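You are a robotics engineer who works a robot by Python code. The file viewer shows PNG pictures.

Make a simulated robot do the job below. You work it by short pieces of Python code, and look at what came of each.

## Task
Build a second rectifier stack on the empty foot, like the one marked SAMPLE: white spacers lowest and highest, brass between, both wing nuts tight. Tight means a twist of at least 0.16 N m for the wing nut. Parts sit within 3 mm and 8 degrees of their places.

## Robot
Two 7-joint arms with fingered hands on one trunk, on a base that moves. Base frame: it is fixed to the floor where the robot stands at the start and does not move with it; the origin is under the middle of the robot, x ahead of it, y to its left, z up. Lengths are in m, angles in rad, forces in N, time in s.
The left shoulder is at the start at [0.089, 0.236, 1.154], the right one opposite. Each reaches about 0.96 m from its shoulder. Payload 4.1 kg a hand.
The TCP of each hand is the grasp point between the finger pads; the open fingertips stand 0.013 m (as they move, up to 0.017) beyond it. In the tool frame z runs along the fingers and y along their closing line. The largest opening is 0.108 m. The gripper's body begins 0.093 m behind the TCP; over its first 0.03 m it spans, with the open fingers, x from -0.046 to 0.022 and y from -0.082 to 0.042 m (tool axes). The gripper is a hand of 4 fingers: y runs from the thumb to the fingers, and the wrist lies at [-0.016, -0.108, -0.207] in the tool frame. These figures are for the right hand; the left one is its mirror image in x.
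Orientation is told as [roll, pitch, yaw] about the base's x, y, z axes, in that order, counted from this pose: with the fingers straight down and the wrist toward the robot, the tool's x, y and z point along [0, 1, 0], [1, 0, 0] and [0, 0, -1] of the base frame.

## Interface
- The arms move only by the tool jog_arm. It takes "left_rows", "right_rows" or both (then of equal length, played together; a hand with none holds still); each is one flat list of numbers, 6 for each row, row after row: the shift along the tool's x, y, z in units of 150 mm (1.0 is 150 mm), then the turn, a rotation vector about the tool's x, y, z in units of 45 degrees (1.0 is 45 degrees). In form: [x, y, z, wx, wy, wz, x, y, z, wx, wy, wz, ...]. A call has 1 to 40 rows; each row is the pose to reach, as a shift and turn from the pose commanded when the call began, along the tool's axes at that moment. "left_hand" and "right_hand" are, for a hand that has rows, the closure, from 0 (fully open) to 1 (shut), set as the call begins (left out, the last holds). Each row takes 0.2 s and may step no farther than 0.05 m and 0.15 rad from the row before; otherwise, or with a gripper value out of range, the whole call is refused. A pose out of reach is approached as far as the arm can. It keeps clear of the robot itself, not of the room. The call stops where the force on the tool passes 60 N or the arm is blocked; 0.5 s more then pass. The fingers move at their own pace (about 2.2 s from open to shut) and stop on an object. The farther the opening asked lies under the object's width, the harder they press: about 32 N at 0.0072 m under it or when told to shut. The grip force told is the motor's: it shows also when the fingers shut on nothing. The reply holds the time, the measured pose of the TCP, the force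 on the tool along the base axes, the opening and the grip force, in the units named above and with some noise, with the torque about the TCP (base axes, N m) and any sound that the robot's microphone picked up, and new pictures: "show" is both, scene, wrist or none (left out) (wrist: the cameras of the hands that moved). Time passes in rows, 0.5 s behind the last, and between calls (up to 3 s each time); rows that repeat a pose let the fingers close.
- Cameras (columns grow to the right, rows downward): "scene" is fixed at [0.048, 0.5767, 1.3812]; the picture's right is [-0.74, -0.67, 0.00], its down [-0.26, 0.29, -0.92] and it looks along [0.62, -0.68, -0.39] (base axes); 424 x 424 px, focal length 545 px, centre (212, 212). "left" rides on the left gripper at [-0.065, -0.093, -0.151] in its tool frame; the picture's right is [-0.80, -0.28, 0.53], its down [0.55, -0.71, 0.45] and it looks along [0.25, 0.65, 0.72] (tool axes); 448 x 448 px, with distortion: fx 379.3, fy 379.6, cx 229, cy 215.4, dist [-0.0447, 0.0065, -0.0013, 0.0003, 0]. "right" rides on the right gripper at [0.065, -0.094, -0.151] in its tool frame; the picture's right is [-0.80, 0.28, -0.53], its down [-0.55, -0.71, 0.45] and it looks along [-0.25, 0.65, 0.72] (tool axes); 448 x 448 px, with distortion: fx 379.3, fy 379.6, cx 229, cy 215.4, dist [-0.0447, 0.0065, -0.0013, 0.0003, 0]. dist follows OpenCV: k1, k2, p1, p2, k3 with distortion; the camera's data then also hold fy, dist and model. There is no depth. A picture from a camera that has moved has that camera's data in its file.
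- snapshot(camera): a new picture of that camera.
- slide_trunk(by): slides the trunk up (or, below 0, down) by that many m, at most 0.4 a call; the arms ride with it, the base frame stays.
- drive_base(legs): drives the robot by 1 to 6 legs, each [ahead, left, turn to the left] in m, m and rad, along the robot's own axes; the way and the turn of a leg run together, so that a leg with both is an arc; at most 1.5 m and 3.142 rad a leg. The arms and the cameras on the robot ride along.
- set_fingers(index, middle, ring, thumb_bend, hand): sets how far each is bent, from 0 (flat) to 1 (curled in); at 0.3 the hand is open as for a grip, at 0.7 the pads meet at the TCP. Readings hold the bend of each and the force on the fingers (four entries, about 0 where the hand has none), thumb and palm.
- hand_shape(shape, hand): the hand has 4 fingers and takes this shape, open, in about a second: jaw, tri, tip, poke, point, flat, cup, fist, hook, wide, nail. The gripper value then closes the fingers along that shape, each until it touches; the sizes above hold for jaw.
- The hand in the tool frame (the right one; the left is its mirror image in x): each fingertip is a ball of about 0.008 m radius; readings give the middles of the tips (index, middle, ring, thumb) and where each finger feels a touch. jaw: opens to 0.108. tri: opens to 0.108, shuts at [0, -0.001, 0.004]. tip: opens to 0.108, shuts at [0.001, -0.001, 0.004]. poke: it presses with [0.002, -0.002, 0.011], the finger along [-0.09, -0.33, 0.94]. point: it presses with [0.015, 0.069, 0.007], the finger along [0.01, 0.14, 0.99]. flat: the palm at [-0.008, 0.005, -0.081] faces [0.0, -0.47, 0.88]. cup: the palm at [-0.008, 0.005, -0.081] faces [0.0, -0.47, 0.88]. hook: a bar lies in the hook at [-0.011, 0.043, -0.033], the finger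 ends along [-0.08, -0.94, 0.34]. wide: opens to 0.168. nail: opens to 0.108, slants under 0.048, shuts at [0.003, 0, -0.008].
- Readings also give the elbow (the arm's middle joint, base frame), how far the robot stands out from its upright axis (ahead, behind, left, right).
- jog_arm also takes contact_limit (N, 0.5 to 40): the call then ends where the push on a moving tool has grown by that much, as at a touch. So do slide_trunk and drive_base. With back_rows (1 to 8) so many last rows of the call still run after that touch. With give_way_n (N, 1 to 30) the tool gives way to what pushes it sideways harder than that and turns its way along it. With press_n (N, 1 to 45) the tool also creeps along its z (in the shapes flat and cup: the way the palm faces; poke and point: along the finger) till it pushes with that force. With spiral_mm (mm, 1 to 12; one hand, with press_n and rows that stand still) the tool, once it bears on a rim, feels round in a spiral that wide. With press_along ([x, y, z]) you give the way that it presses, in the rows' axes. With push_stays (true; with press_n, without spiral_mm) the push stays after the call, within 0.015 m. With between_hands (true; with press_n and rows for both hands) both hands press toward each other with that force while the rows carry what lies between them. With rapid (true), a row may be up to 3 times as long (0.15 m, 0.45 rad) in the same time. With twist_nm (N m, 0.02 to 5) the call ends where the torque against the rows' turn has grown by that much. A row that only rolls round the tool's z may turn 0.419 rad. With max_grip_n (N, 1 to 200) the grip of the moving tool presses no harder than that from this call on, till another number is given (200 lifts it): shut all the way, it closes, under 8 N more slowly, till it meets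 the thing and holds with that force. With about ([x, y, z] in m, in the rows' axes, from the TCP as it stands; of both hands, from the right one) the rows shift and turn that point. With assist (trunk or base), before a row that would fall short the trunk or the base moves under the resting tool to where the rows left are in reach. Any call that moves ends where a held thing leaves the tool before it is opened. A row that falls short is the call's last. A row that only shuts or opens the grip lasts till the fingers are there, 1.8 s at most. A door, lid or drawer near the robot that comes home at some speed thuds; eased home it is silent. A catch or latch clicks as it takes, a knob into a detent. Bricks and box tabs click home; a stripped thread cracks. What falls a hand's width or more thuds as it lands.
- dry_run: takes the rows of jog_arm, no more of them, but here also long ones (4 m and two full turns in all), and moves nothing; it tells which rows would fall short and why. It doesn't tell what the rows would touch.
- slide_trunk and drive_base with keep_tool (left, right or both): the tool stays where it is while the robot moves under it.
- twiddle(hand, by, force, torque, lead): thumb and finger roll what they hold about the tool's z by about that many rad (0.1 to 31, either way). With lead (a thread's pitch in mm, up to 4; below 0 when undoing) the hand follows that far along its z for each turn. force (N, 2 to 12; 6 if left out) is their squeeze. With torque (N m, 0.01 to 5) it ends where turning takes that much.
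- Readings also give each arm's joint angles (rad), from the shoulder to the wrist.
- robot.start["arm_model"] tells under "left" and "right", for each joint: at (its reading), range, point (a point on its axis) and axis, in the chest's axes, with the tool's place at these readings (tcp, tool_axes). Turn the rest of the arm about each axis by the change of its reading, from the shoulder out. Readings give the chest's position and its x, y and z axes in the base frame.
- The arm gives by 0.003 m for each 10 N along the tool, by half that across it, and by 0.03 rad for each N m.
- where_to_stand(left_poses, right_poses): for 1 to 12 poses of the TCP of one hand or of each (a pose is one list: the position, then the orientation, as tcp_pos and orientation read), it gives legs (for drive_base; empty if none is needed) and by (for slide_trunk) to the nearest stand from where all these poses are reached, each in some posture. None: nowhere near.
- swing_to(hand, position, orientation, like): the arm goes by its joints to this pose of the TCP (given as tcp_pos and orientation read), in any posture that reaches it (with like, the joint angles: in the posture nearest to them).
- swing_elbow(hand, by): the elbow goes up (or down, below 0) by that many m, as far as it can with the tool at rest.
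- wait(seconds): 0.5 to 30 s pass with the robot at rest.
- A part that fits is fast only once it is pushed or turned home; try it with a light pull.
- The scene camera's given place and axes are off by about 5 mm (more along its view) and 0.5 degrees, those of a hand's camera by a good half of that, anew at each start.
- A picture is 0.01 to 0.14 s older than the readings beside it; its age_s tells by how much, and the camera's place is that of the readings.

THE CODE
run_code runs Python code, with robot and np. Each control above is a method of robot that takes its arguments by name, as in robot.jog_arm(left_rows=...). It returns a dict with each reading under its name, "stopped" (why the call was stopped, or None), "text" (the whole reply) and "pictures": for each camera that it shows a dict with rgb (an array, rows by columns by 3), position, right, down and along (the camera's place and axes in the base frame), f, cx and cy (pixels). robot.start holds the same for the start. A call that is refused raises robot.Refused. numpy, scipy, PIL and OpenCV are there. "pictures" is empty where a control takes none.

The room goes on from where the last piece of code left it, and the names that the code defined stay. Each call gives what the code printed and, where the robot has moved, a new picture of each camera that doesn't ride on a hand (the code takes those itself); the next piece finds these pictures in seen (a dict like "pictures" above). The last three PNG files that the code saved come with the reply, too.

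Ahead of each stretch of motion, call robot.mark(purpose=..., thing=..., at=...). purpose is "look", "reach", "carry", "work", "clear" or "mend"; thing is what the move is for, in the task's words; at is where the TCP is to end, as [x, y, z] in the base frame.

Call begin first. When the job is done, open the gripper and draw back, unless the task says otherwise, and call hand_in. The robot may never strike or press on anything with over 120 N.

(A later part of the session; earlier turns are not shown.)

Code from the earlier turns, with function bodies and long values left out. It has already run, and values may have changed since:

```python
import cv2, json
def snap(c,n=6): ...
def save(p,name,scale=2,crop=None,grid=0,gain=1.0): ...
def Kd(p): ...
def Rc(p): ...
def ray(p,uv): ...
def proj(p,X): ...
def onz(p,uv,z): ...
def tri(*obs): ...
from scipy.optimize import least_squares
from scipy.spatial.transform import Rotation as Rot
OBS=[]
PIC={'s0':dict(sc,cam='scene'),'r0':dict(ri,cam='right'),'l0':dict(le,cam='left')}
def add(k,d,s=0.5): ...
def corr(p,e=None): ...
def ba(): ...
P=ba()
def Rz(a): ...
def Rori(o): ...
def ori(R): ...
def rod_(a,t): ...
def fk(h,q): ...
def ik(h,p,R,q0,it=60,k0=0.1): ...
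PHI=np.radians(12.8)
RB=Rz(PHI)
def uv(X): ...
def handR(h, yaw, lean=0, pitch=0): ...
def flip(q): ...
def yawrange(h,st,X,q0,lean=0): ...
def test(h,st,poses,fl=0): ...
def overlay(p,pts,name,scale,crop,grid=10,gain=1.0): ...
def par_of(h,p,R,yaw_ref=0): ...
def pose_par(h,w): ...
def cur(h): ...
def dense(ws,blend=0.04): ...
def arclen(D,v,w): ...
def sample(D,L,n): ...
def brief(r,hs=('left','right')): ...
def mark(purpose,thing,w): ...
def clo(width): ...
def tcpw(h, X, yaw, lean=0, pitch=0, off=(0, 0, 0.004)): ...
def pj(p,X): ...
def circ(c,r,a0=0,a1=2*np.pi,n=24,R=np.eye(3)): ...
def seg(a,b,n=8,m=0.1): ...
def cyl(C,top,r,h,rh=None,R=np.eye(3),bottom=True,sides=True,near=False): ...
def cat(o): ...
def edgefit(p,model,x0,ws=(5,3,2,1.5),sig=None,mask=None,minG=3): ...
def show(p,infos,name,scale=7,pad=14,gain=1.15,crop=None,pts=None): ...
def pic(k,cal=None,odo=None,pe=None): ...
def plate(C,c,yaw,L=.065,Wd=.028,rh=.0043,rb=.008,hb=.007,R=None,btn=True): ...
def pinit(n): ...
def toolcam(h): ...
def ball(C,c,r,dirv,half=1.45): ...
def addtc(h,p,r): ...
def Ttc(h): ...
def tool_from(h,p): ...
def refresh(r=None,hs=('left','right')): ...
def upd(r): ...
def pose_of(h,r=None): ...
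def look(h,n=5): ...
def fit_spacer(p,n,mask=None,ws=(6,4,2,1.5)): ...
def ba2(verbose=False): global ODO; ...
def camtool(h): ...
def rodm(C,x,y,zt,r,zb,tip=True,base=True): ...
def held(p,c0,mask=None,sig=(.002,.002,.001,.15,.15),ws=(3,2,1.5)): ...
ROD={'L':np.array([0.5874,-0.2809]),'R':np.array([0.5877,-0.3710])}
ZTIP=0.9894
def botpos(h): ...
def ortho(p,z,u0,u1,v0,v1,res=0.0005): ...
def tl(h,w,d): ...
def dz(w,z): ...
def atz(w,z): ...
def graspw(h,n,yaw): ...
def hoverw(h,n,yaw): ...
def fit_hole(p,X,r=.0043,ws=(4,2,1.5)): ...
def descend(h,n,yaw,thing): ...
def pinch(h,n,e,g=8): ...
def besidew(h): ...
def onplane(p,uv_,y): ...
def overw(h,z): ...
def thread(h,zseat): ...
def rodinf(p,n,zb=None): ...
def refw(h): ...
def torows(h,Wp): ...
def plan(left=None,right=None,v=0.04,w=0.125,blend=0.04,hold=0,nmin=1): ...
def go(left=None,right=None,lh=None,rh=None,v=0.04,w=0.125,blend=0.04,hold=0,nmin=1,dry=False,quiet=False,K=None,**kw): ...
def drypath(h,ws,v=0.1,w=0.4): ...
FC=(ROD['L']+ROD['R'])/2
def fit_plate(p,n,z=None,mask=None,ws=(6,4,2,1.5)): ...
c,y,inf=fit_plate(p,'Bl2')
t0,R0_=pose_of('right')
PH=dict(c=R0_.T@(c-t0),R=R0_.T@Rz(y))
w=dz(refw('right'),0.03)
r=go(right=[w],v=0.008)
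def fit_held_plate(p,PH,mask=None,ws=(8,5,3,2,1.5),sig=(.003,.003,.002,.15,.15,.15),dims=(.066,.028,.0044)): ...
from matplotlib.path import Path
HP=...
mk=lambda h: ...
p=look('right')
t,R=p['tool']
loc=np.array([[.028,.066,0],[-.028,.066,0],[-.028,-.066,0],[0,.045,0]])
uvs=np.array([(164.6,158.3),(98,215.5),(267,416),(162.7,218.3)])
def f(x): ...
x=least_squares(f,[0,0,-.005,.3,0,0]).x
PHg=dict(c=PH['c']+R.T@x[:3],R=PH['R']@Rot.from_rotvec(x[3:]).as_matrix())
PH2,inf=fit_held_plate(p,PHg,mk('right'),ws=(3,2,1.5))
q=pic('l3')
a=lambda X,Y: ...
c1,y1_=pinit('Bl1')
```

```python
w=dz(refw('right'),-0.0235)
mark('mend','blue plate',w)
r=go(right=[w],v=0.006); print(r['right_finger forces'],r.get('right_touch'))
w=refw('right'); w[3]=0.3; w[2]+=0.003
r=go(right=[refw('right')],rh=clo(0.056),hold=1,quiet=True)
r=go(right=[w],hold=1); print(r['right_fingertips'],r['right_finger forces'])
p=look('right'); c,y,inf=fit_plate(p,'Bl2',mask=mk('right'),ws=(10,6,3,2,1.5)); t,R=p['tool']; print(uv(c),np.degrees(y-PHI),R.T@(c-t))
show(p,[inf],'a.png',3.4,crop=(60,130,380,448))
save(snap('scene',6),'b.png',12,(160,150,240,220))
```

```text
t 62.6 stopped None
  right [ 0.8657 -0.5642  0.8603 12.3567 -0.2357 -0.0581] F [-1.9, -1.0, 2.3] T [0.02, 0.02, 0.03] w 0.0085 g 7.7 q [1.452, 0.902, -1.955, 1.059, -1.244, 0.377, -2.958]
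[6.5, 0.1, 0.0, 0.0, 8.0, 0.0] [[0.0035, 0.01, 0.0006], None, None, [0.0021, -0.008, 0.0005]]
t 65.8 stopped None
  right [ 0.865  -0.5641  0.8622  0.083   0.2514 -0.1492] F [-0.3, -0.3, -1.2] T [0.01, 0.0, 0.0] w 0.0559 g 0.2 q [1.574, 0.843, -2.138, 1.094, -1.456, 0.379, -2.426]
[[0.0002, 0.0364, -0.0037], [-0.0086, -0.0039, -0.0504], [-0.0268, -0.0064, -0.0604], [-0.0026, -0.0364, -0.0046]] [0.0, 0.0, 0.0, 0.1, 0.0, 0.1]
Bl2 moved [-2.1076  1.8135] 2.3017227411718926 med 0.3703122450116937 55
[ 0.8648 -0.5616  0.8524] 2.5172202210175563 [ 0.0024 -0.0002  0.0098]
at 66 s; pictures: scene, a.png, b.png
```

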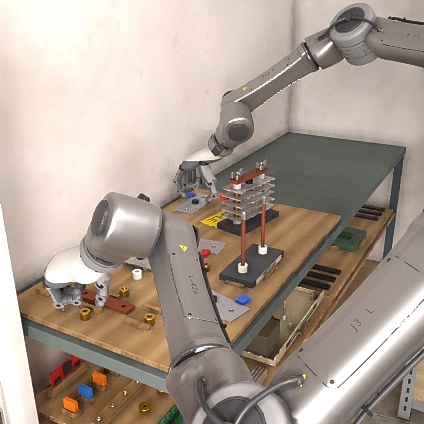

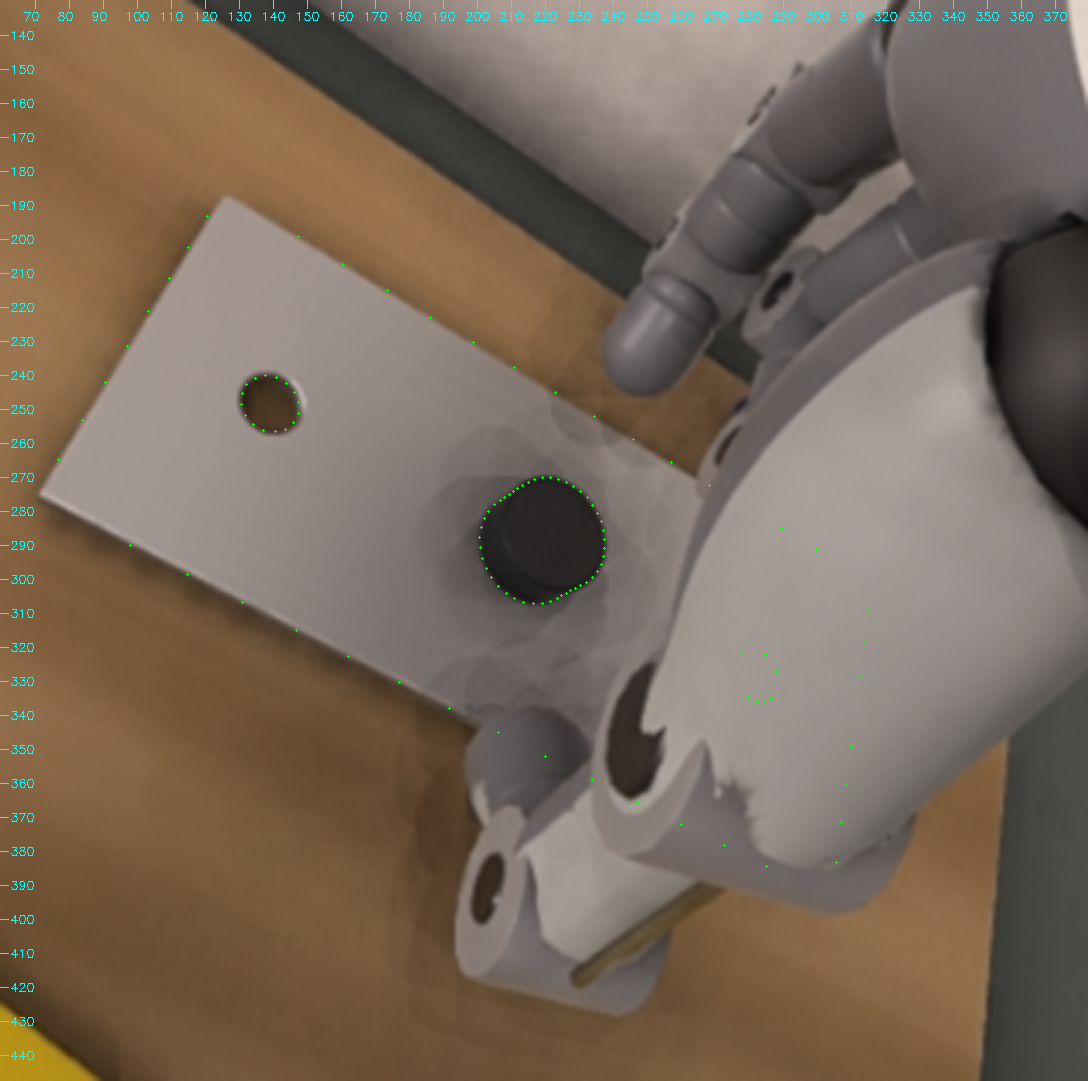

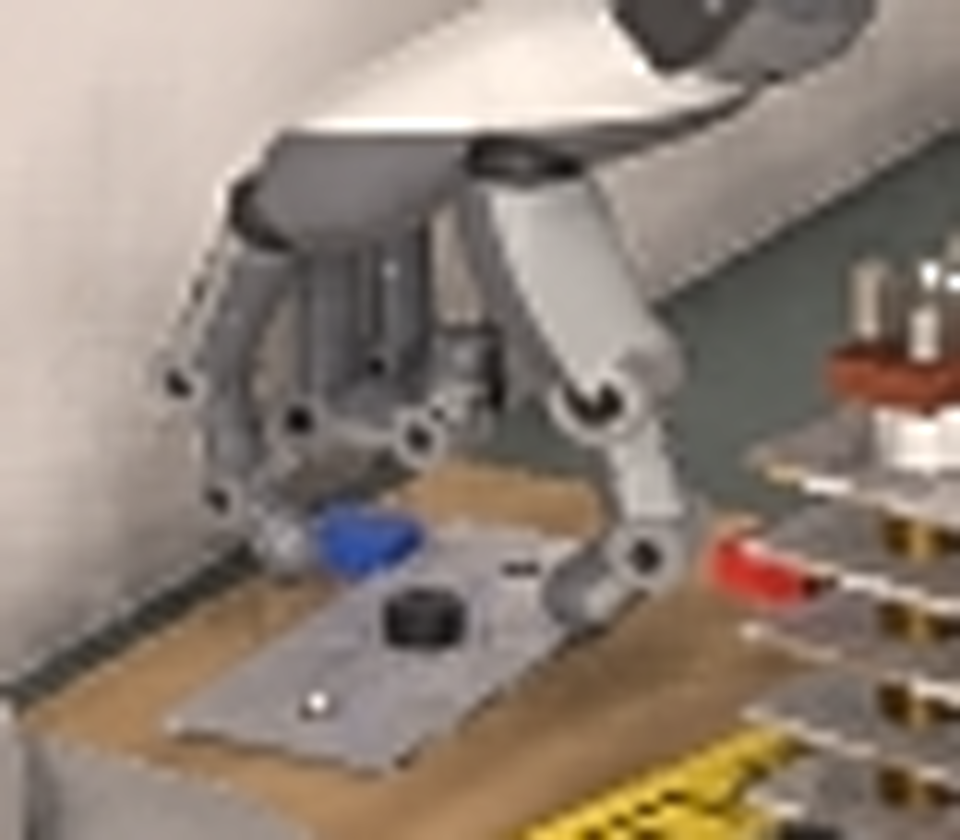

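```python
P['Bl2a'],P['Bl2b']=c+Rz(y)@[0,.045,0],c-Rz(y)@[0,.045,0]
yw=np.degrees(y-PHI)
w=tcpw('right',np.r_[uv(c)[:2],0.8585],yw,0,0,(0.0028,0,0))
mark('reach','blue plate',atz(w,.855))
r=go(right=[w],nmin=2,quiet=True)
r=go(right=[refw('right')],nmin=7,press_n=3); print(r['right_fingertips'],r['right_finger forces'],r.get('right_touch'))
p=look('right'); c,y,inf=fit_plate(p,'Bl2',mask=mk('right')); t,R=p['tool']; print(uv(c),np.degrees(y-PHI),R.T@(c-t))
show(p,[inf],'a.png',5,crop=(140,190,330,400))
```

```text
t 68.5 stopped None
  right [ 0.8663 -0.5655  0.8552  2.3691 -0.1637  0.1071] F [0.2, -0.2, 4.5] T [0.03, -0.06, 0.01] w 0.0561 g 0.1 q [1.545, 0.846, -2.11, 1.079, -1.438, 0.363, -2.508]
[[0.0011, 0.0348, -0.0032], [-0.0086, -0.0039, -0.0504], [-0.0268, -0.0064, -0.0604], [-0.0026, -0.0364, -0.0046]] [2.9, 0.0, 0.1, 0.0, 1.6, 0.1] [[0.0032, 0.0353, 0.0056], None, None, [0.0025, -0.0351, 0.0066]]
Bl2 moved [ 1.0961 -0.6289] -0.16644287247844838 med 0.32410786218107945 47
[ 0.8657 -0.5625  0.8524] 2.3507773485391366 [ 0.0031 -0.0004  0.0028]
at 69 s; pictures: scene, a.png
```

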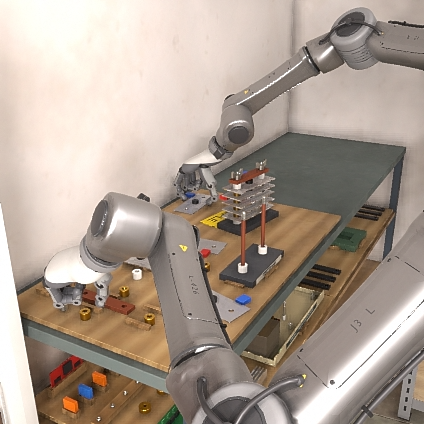

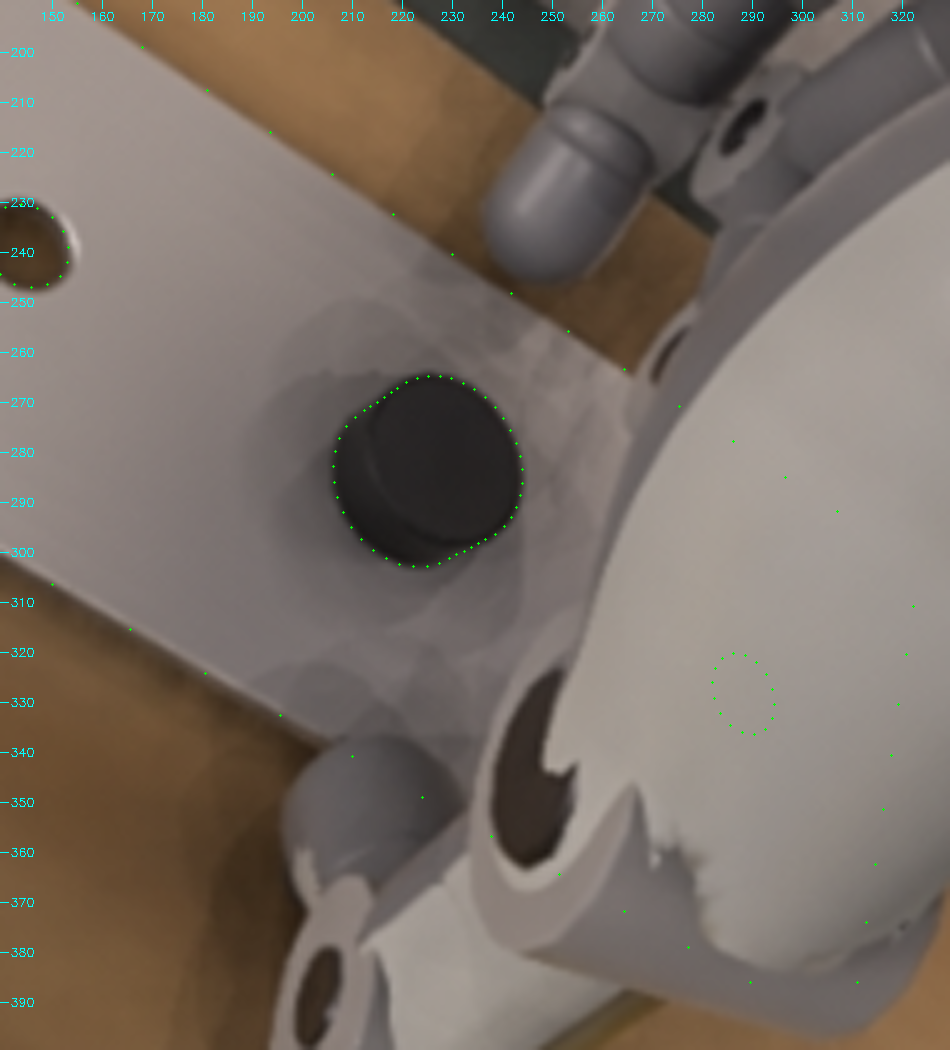

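```python
r=go(right=[refw('right')],nmin=5,press_n=4,rh=clo(0.0495)); print(r['right_fingertips'],r['right_finger forces'],r.get('right_touch'))
p=look('right'); c,y,inf=fit_plate(p,'Bl2',mask=mk('right')); t,R=p['tool']; print(uv(c),np.degrees(y-PHI),R.T@(c-t))
show(p,[inf],'a.png',5,crop=(140,190,330,400))
```

```text
t 70.7 stopped None
  right [ 0.8647 -0.5651  0.8532  2.2455 -0.227   0.1014] F [2.1, -1.0, 4.1] T [0.03, -0.07, -0.06] w 0.051 g 6.4 q [1.543, 0.843, -2.115, 1.077, -1.445, 0.358, -2.496]
[[0.0002, 0.0316, -0.0062], [-0.0081, -0.0022, -0.0627], [-0.0268, -0.0042, -0.0716], [-0.0019, -0.0312, -0.0072]] [7.0, 0.0, 0.0, 0.0, 4.6, 0.1] [[-0.0022, 0.0294, 0.0015], None, None, [-0.0069, -0.0263, 0.0007]]
Bl2 moved [-0.3827 -0.1291] -0.2523903292058991 med 0.2160904583980633 49
[ 0.8644 -0.5616  0.8524] 2.264829891811686 [ 0.0034 -0.0002  0.0008]
at 71 s; pictures: scene, a.png
```

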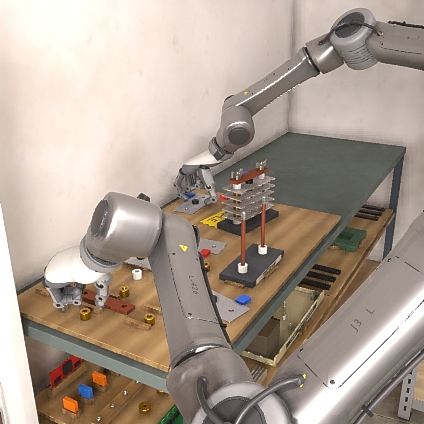

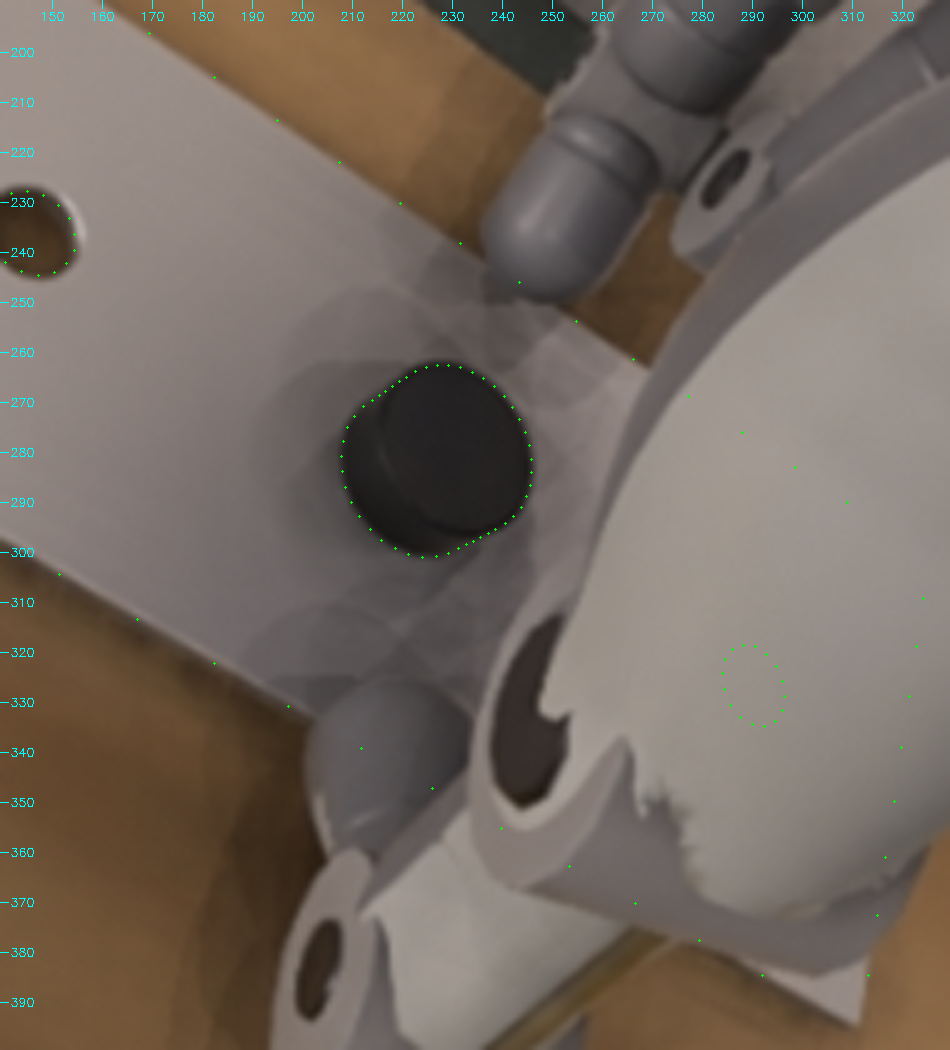

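```python
r=go(right=[refw('right')],nmin=3,press_n=4,rh=1.0,max_grip_n=8); print(r['right_fingertips'],r['right_finger forces'],r.get('right_touch'))
p=look('right'); c,y,inf=fit_plate(p,'Bl2',mask=mk('right')); t,R=p['tool']; PH=dict(c=R.T@(c-t),R=R.T@Rz(y)); print(PH['c'])
mark('carry','blue plate',np.r_[FC,0.90])
r=go(right=[dz(refw('right'),0.014)],v=0.005); print(r['right_fingertips'],r['right_finger forces'],r.get('right_touch'))
p=look('right'); PH2,inf=fit_held_plate(p,PH,mk('right')); print(PH2['c'])
show(p,[inf],'a.png',3.4,crop=(60,130,380,448))
save(snap('scene',6),'b.png',12,(160,150,240,220))
```

```text
t 71.5 stopped None
  right [ 0.8652 -0.5651  0.8532  2.2763 -0.1915  0.1176] F [-0.6, -1.7, 2.3] T [0.1, -0.13, -0.06] w 0.0506 g 7.9 q [1.541, 0.843, -2.114, 1.075, -1.443, 0.36, -2.499]
[[0.0002, 0.0316, -0.0062], [-0.0081, -0.0022, -0.0627], [-0.0268, -0.0042, -0.0716], [-0.0018, -0.0331, -0.0077]] [7.7, 0.1, 0.0, 0.1, 5.9, 0.0] [[-0.0018, 0.0273, 0.0013], None, None, [-0.0077, -0.0278, 0.0012]]
Bl2 moved [-0.0861 -0.1465] -0.13388786518171608 med 0.24657563330849103 49
[ 0.0034 -0.0004  0.0007]
t 73.0 stopped None
  right [ 0.8654 -0.5641  0.865   2.3732 -0.1829 -0.0348] F [0.5, -0.3, -1.1] T [0.01, -0.01, 0.01] w 0.0507 g 7.6 q [1.56, 0.859, -2.105, 1.094, -1.436, 0.379, -2.508]
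[[0.001, 0.0311, -0.0061], [-0.0081, -0.0022, -0.0627], [-0.0268, -0.0042, -0.0716], [-0.002, -0.0301, -0.008]] [5.1, 0.0, 0.0, 0.0, 5.0, 0.0] [[-0.0052, 0.0289, 0.0021], None, None, [-0.0069, -0.0271, -0.0005]]
plate shift [ 0.3346  0.3344 -0.5412] rot [-3.8035  1.1807 -0.1687] normal [0.0205 0.0671 0.9975] med 0.12 40
[ 0.0036 -0.      0.0013]
at 73 s; pictures: scene, a.png, b.png
```

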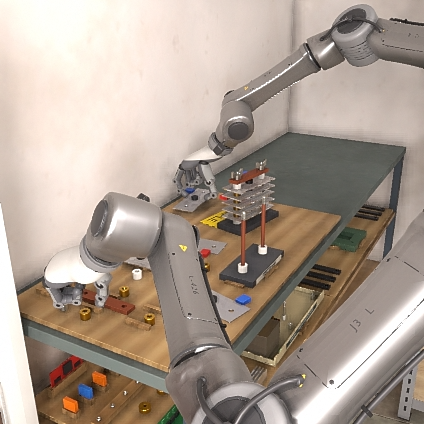

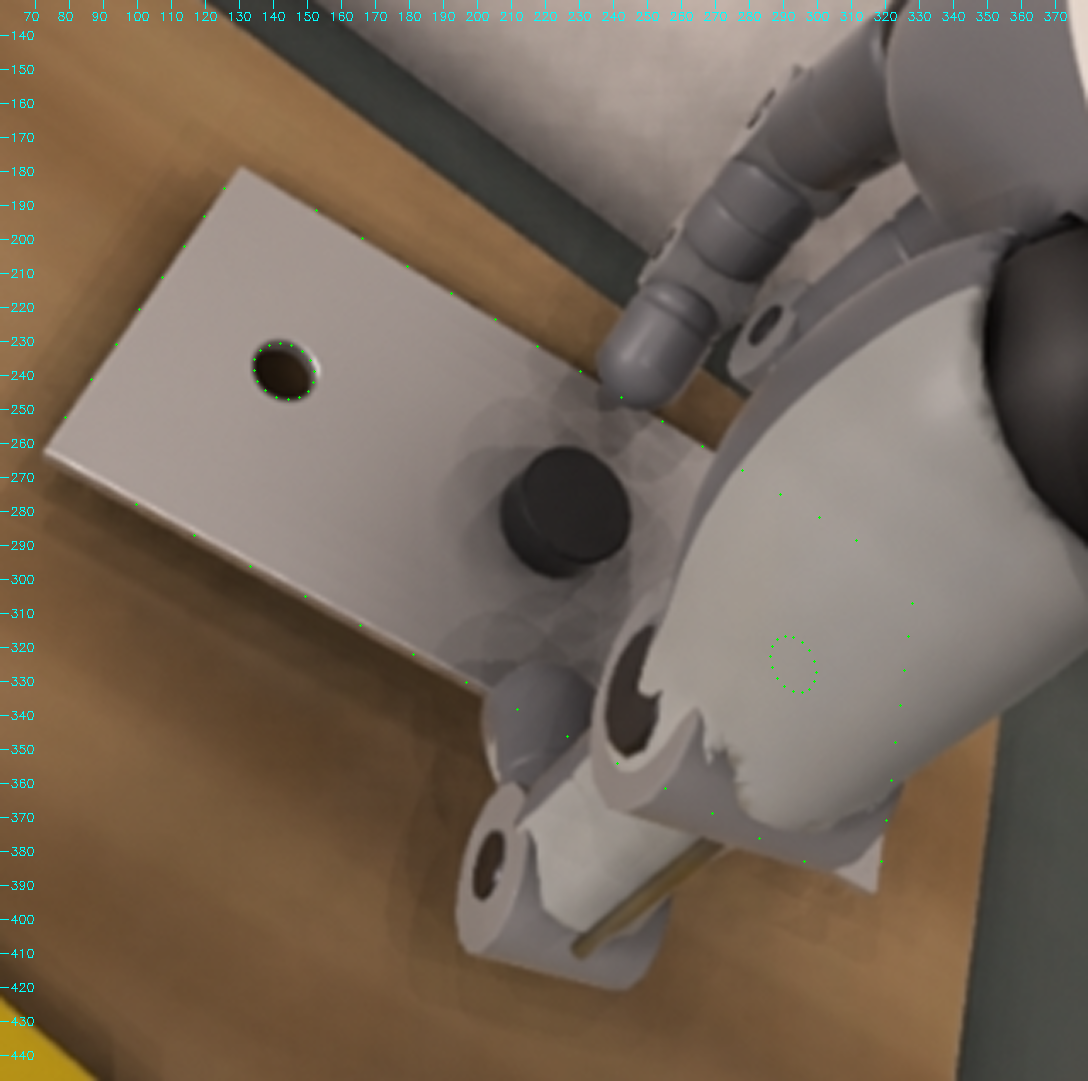

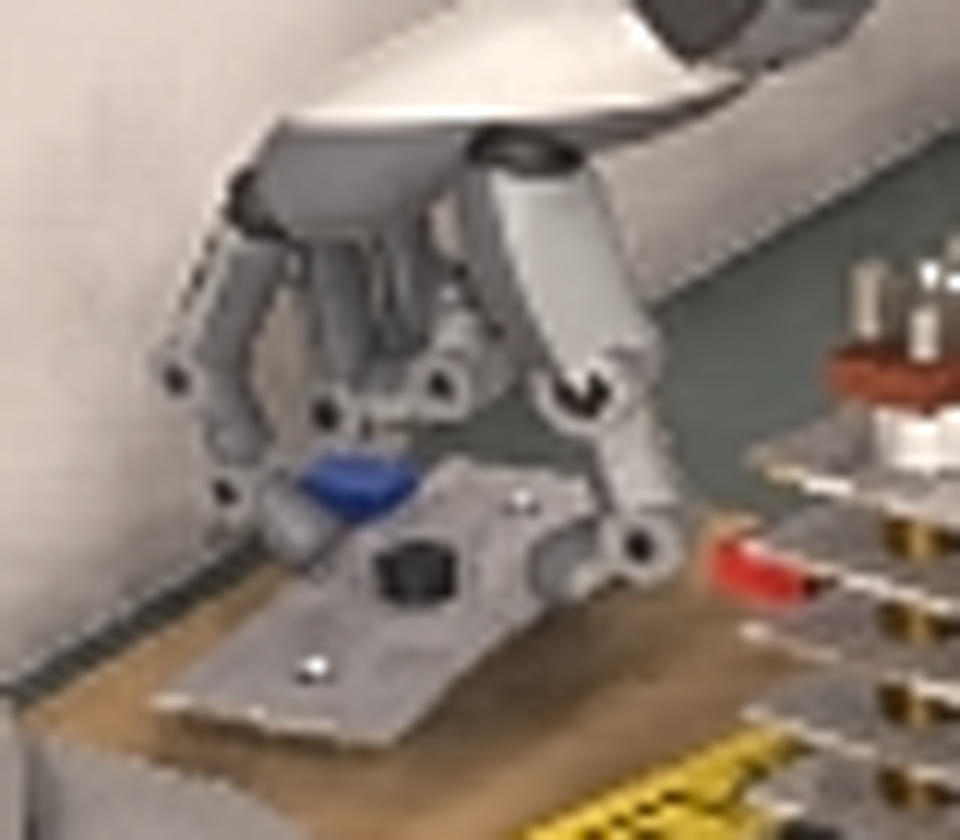

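```python
r=go(right=[dz(refw('right'),0.025)],v=0.007); print(r['right_fingertips'],r['right_finger forces'],r.get('right_touch'))
p=look('right'); PH3,inf=fit_held_plate(p,PH2,mk('right')); print(PH3['c'])
show(p,[inf],'a.png',3.4,crop=(60,130,380,448))
```

```text
t 74.7 stopped None
  right [ 0.8658 -0.5638  0.8908  2.316  -0.1232  0.0209] F [-0.3, -0.1, -0.5] T [0.02, 0.01, 0.0] w 0.0501 g 7.9 q [1.593, 0.89, -2.091, 1.124, -1.428, 0.414, -2.527]
[[-0.0008, 0.0313, -0.007], [-0.0081, -0.0022, -0.0627], [-0.0268, -0.0042, -0.0716], [-0.0023, -0.0312, -0.0081]] [6.2, 0.1, 0.0, 0.0, 6.2, 0.1] [[-0.0054, 0.0286, 0.0016], None, None, [-0.0064, -0.0273, 0.0005]]
plate shift [ 0.0624 -0.2732 -0.1812] rot [-2.0087 -1.3454 -0.6387] normal [-0.0051  0.1001  0.995 ] med 0.13 41
[ 0.0034 -0.      0.0015]
at 75 s; pictures: scene, a.png
```

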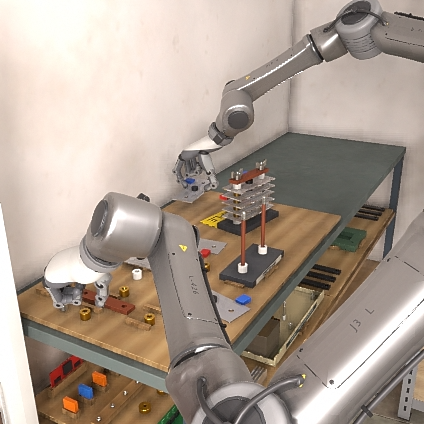

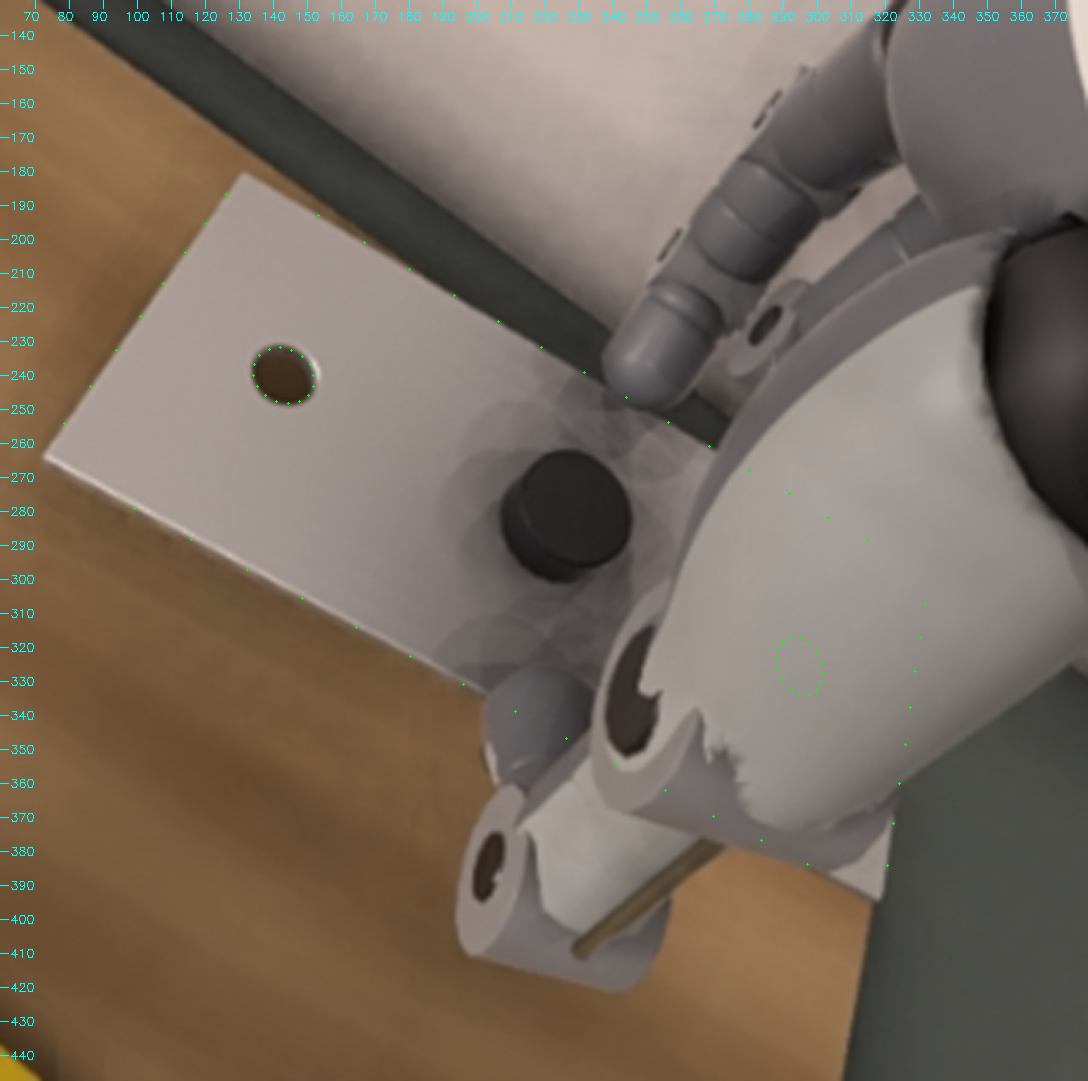

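```python
r=upd(robot.wait(seconds=1.5)); print(r['time'],r['right_finger forces'],r.get('right_touch'),r['right_force'],r.get('right_mean force'),r['right_torque'])
p=look('right'); PH4,inf=fit_held_plate(p,PH3,mk('right')); print(PH4['c'])
show(p,[inf],'a.png',3.4,crop=(60,130,380,448))
```

```text
76.2 [6.0, 0.0, 0.1, 0.0, 6.1, 0.0] [[-0.0057, 0.0287, 0.0003], None, None, [-0.0071, -0.0262, 0.0007]] [0.1, -0.2, -0.3] [0.07, 0.13, -0.66] [0.03, 0.02, 0.01]
plate shift [-0.0347  0.0383 -0.0051] rot [-0.0264  0.042  -0.0024] normal [-0.0045  0.1002  0.995 ] med 0.13 41
[ 0.0034 -0.      0.0015]
at 76 s; pictures: scene, a.png
```

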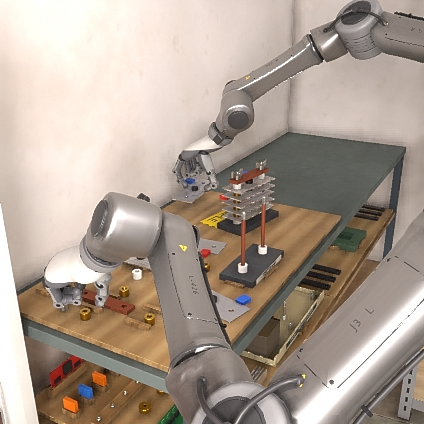

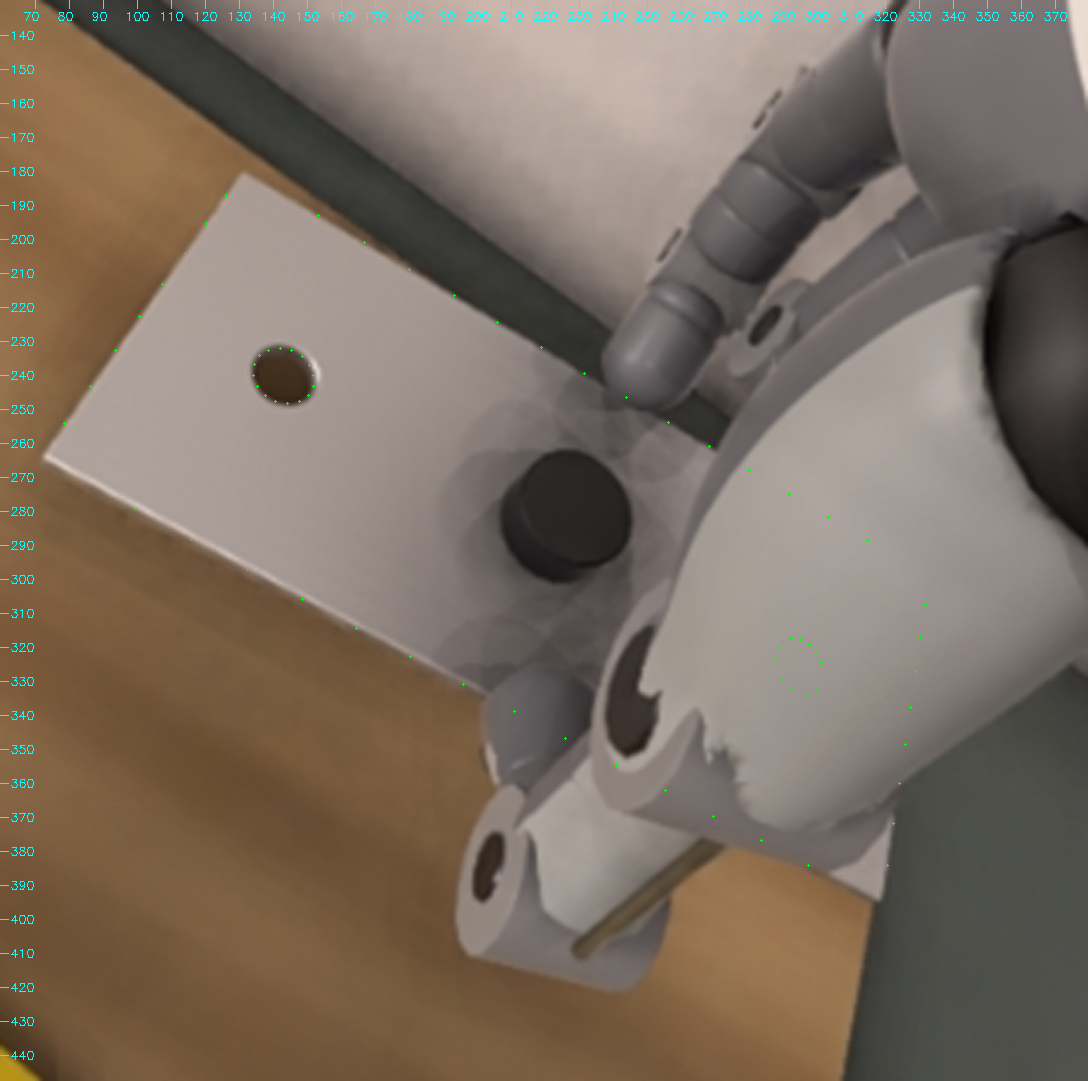

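```python
PH=PH4
def platew(h,PH,c,yaw,yref,tilt=0.0):
    # tool pose that puts the held plate's top centre at bench c, its x axis at yaw (deg), level (tilt: about its x axis)
    Rp=Rz(PHI+np.radians(yaw))@Rot.from_rotvec([np.radians(tilt),0,0]).as_matrix(); R=Rp@PH['R'].T
    return par_of(h,RB@np.array(c)-R@PH['c'],R,yref)
FC=(ROD['L']+ROD['R'])/2
wh=platew('right',PH,np.r_[FC+[0.05,0.004],ZTIP+0.018],-180,-180); print(wh)
path=[np.r_[0.853,-0.558,0.96,-10,1,0],np.r_[0.83,-0.53,1.04,-40,3,0],np.r_[0.72,-0.40,1.04,-115,5,0],wh]
go(right=path,v=0.022,w=0.105,dry=True)
drypath('right',path+[platew('right',PH,np.r_[FC,1.0],-180,-180),platew('right',PH,np.r_[FC,.9],-180,-180,-6)])
```

```text
[   0.6373   -0.318     1.0085 -179.3652    5.6554    0.0038]
34 rows every row is in reach
12 every row is in reach
at 76 s; pictures: scene
```

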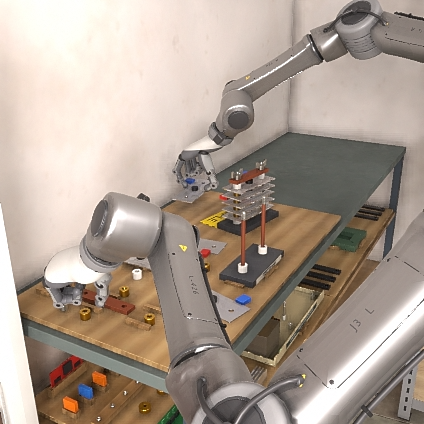

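```python
mark('carry','blue plate',np.r_[FC,0.90])
r=go(right=path,v=0.022,w=0.105,hold=1); print(r['right_finger forces'],r.get('right_touch'),r['right_elbow'])
p=look('right'); PH5,inf=fit_held_plate(p,PH,mk('right')); print(PH5['c'])
show(p,[inf,rodinf(p,'L'),rodinf(p,'R')],'a.png',2.4,crop=(0,0,448,448))
```

```text
t 84.1 stopped None
  right [   0.6366   -0.3187    1.0076 -179.0924    5.5753    0.1881] F [0.9, -0.3, 0.0] T [-0.01, 0.01, 0.03] w 0.0501 g 8.2 q [1.861, 0.456, -2.105, 1.152, -0.508, 1.611, 0.682]
[6.0, 0.0, 0.0, 0.1, 6.0, 0.1] [[-0.0044, 0.0289, 0.0009], None, None, [-0.0082, -0.0271, 0.0016]] [0.6406, -0.3873, 1.3387]
plate shift [2.8011 4.9997 0.901 ] rot [ 5.2997  0.9488 -0.1478] normal [-0.0136  0.091   0.9958] med 0.27 22
[-0.0007 -0.0039  0.0002]
at 84 s; pictures: scene, a.png
```

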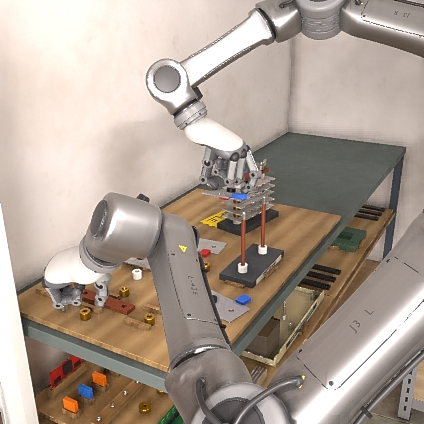

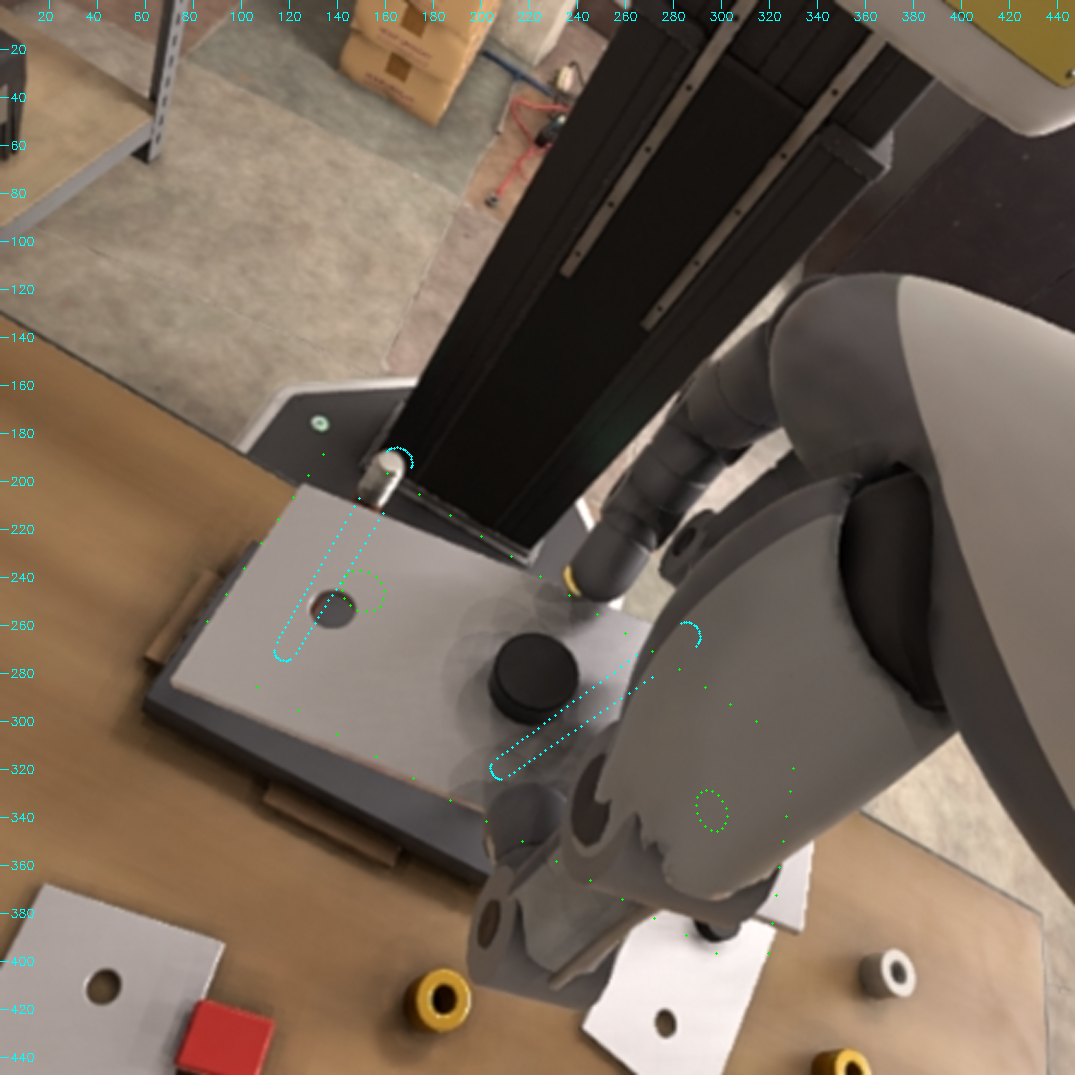

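```python
def plate_from_pts(p,PH,loc,uvs):
    t,R=p['tool']; loc=np.array(loc,float); uvs=np.array(uvs,float)
    def f(x):
        Rp=R@PH['R']@Rot.from_rotvec(x[3:]).as_matrix(); return np.r_[(pj(p,t+R@PH['c']+x[:3]+loc@Rp.T)-uvs).ravel(),x[:3]/.003]
    s=least_squares(f,np.zeros(6)); x=s.x; print('res',s.fun.round(1))
    return dict(c=PH['c']+R.T@x[:3],R=PH['R']@Rot.from_rotvec(x[3:]).as_matrix())
g=plate_from_pts(p,PH,[[.028,.066,0],[-.028,.066,0],[-.028,-.066,0],[0,.045,0]],[(125,200.5),(70.5,284),(334,387),(138,253)])
PH5,inf=fit_held_plate(p,g,mk('right'),ws=(3,2,1.5)); print(PH5['c'],np.degrees(Rot.from_matrix(PH['R'].T@PH5['R']).as_rotvec()))
t,R=p['tool']; print([uv(t+R@(PH5['c']+PH5['R']@np.array([a*.028,b*.066,-.002]))).round(4) for a in(1,-1) for b in(1,-1)])
show(p,[inf,rodinf(p,'R')],'a.png',3.6,crop=(55,170,355,420))
save(snap('scene',6),'b.png',11,(190,135,290,235))
```

```text
res [ 0.2 -0.3 -0.1 -0.1  0.2 -0.  -0.2  0.3 -0.2 -0.1 -0.9]
plate shift [1.1555 0.7544 0.2948] rot [ 1.1336  0.3716 -0.4657] normal [ 0.033  -0.2411  0.9699] med 0.17 41
[ 0.003  -0.0008  0.0037] [-13.8866  -1.6502   0.1243]
[array([ 0.6095, -0.3858,  0.9872]), array([ 0.6093, -0.2577,  1.0191]), array([ 0.6655, -0.3852,  0.9854]), array([ 0.6652, -0.2571,  1.0173])]
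at 84 s; pictures: a.png, b.png
```

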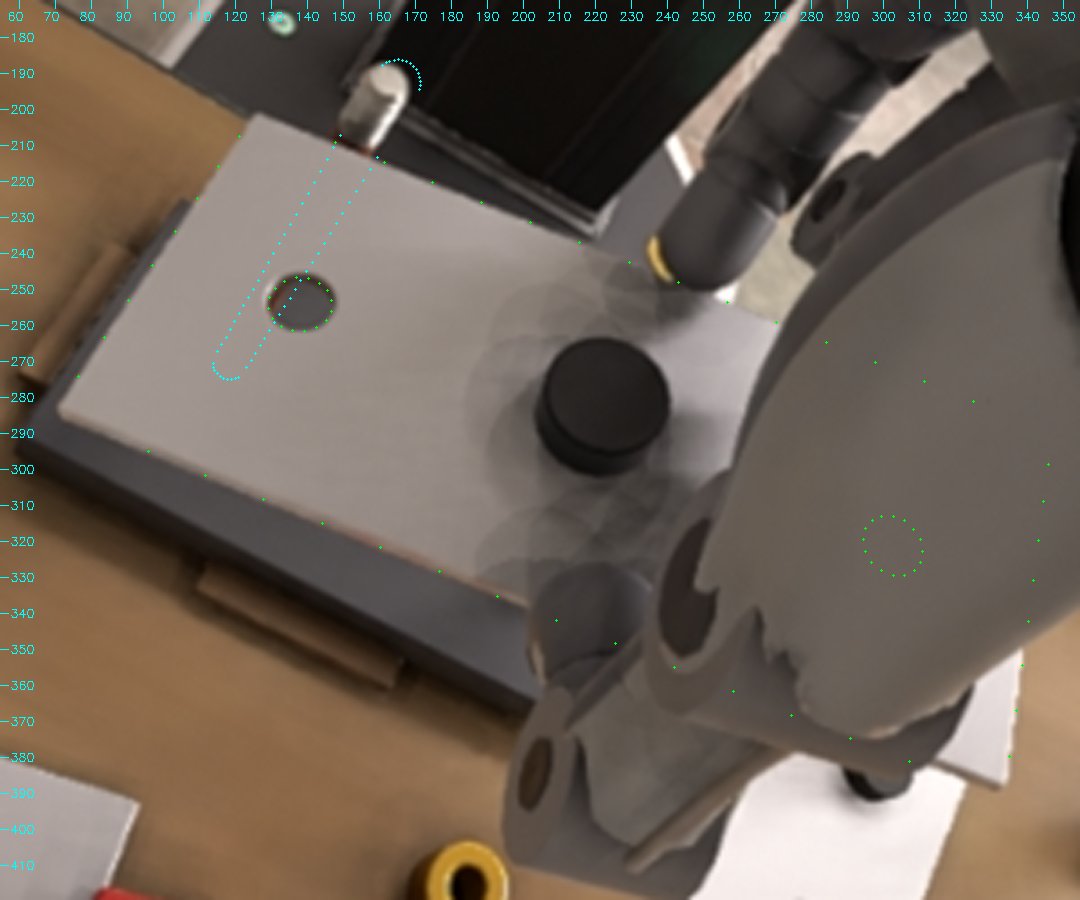

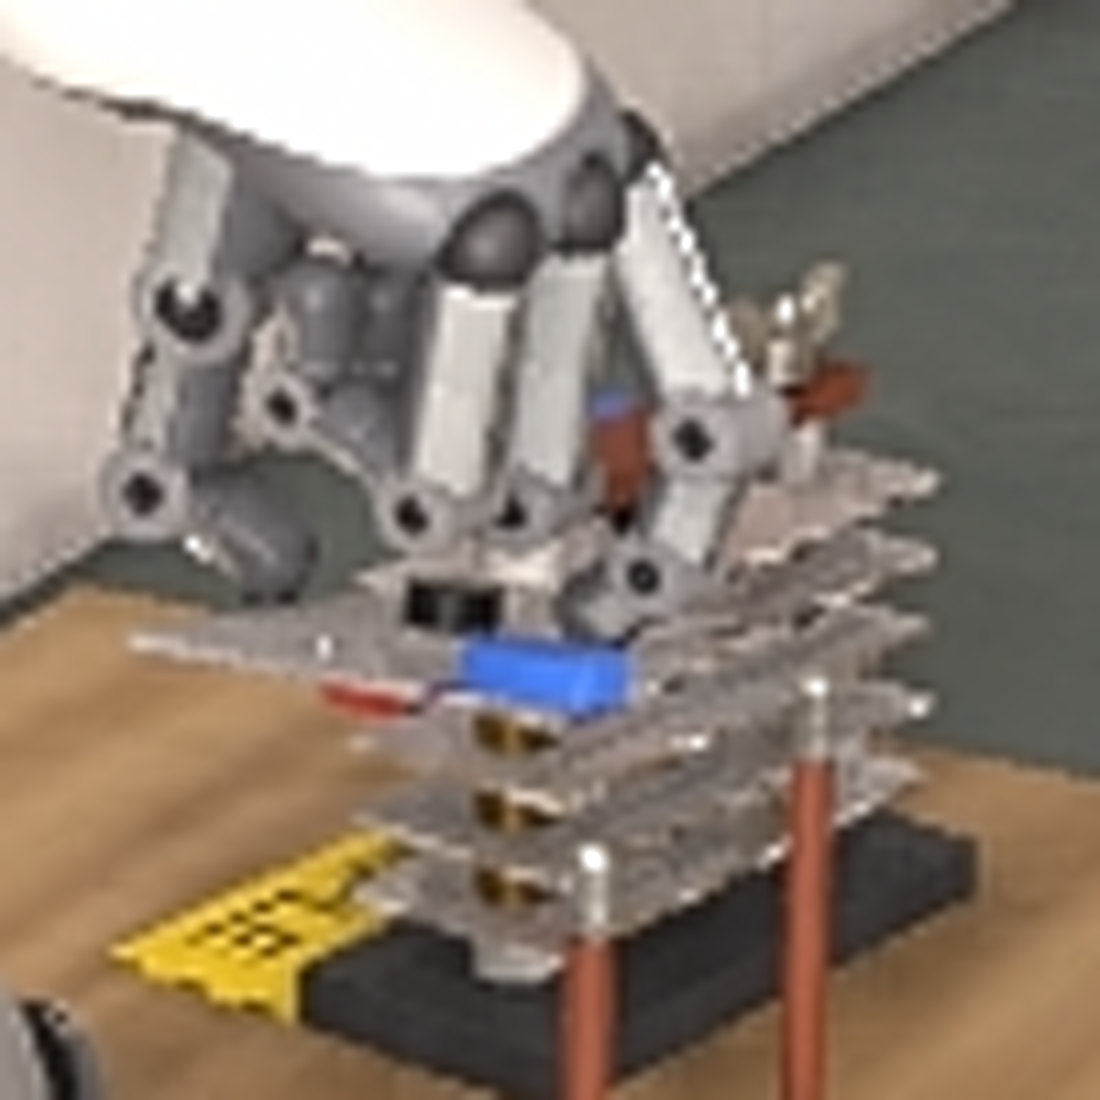

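```python
pR=p; infos=[]
for n in('B8','Wh3'):
    X,inf=fit_spacer(p,n,ws=(5,3,2,1.5)); add(p['key'],{n:pj(p,X)[0]},0.35); infos.append(inf)
for n in('Rb','Bl1a'):
    X,inf=fit_hole(p,P[n],ws=(5,3,2,1.5)); print(n,(X-P[n])*1000,inf['med']); add(p['key'],{n:pj(p,X)[0]},0.5); infos.append(inf)
show(p,infos,'a.png',3,crop=(0,350,400,448))
# the two views taken at the right rod
keys=[k for k in PIC if k[0]=='r' and k[1:].isdigit() and int(k[1:])>16]; print(keys)
for k in keys[2:4]:
    q=pic(k); infos=[]
    for n in('B8','B7','Wh1'):
        X,inf=fit_spacer(q,n,ws=(4,2,1.5)); add(k,{n:pj(q,X)[0]},0.35); infos.append(inf)
    for n in('Y1b','Y1a','Y2a'):
        X,inf=fit_hole(q,P[n],ws=(3,2,1.5)); print(n,(X-P[n])*1000,inf['med']); add(k,{n:pj(q,X)[0]},0.6); infos.append(inf)
OBS[:]=[o for o in OBS if not(o[0]=='s0' and o[1] in('rodLt','rodRt'))]
ba2(True)
```

```text
B8 moved [ 1.4846 -1.2032] med 0.27 66 / 68
Wh3 moved [ 1.5324 -1.89  ] med 0.25 66 / 68
Rb [ 0.5045 -0.3333  0.    ] 0.08447255708943592
Bl1a [ 0.8222 -1.0848  0.    ] 0.04461610899329907
['r18', 'r19', 'r20', 'r21', 'r22', 'r23', 'r24', 'r25', 'r26', 'r27', 'r28', 'r29', 'r30', 'r31', 'r32', 'r33', 'r34']
B8 moved [-0.4946 -0.4024] med 0.42 68 / 68
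B7 moved [-0.3088 -0.6387] med 0.42 68 / 68
Wh1 moved [-0.4763 -0.1182] med 0.2 68 / 68
Y1b [-1.3354 -0.4294  0.    ] 0.20215434784332048
Y1a [-1.7394  0.0454  0.    ] 0.06436252448990781
Y2a [-1.2288  0.5394  0.    ] 0.10460920264125761
B8 moved [-1.014  -1.2358] med 0.69 67 / 68
B7 moved [-0.9208 -2.0962] med 0.73 68 / 68
Wh1 moved [-2.1719 -2.396 ] med 0.22 67 / 68
Y1b [-2.6239 -1.3945  0.    ] 0.26015585941337216
Y1a [-4.2784 -2.058   0.    ] 0.13113350149725206
Y2a [-3.8839 -0.7995  0.    ] 0.093687921518703
rms 0.43423360917792575 odo [-0.001   0.0011 -0.0007]
scene [-0.0012  0.0012  0.002  -0.005   0.0111 -0.0048] +- [0.0022 0.0018 0.0018 0.0016 0.002  0.0019]
left [ 0.0004 -0.0011 -0.0003 -0.0021  0.0032  0.0012] +- [0.0006 0.0005 0.0006 0.0014 0.0015 0.0011]
right [-0.0017 -0.0003 -0.005   0.0032 -0.0003 -0.0001] +- [0.0004 0.0005 0.0004 0.0012 0.0012 0.001 ]
s0 [-0.  0.  0. -0.  0. -0.]
r0 [-0.0001  0.0002  0.      0.0006  0.0003  0.0003]
l0 [-0.0001 -0.0001  0.0001 -0.0002  0.0004  0.0002]
r1 [-0.0003 -0.0003 -0.0001 -0.0004  0.0013 -0.002 ]
l1 [ 0.0003  0.     -0.0001 -0.0002 -0.0019 -0.0011]
r3 [ 0.     -0.0001  0.     -0.0002 -0.0001 -0.0001]
l3 [ 0.     -0.0001 -0.     -0.0001 -0.0002 -0.0002]
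l10 [-0.  0. -0.  0.  0. -0.]
l12 [ 0.      0.     -0.      0.0001 -0.      0.    ]
r16 [-0.0002  0.0001 -0.      0.0001  0.0003 -0.0001]
l17 [ 0.      0.0001 -0.      0.0001 -0.0001  0.    ]
r20 [ 0.0001  0.0001  0.      0.0002 -0.0002  0.    ]
r21 [ 0.     -0.0002 -0.0001 -0.0005 -0.0001 -0.0001]
r34 [ 0.0001 -0.0001  0.     -0.0001 -0.0002  0.0001]
plate z 0.8526761802692094 spacer z 0.8637827309100076
at 84 s; pictures: a.png
```

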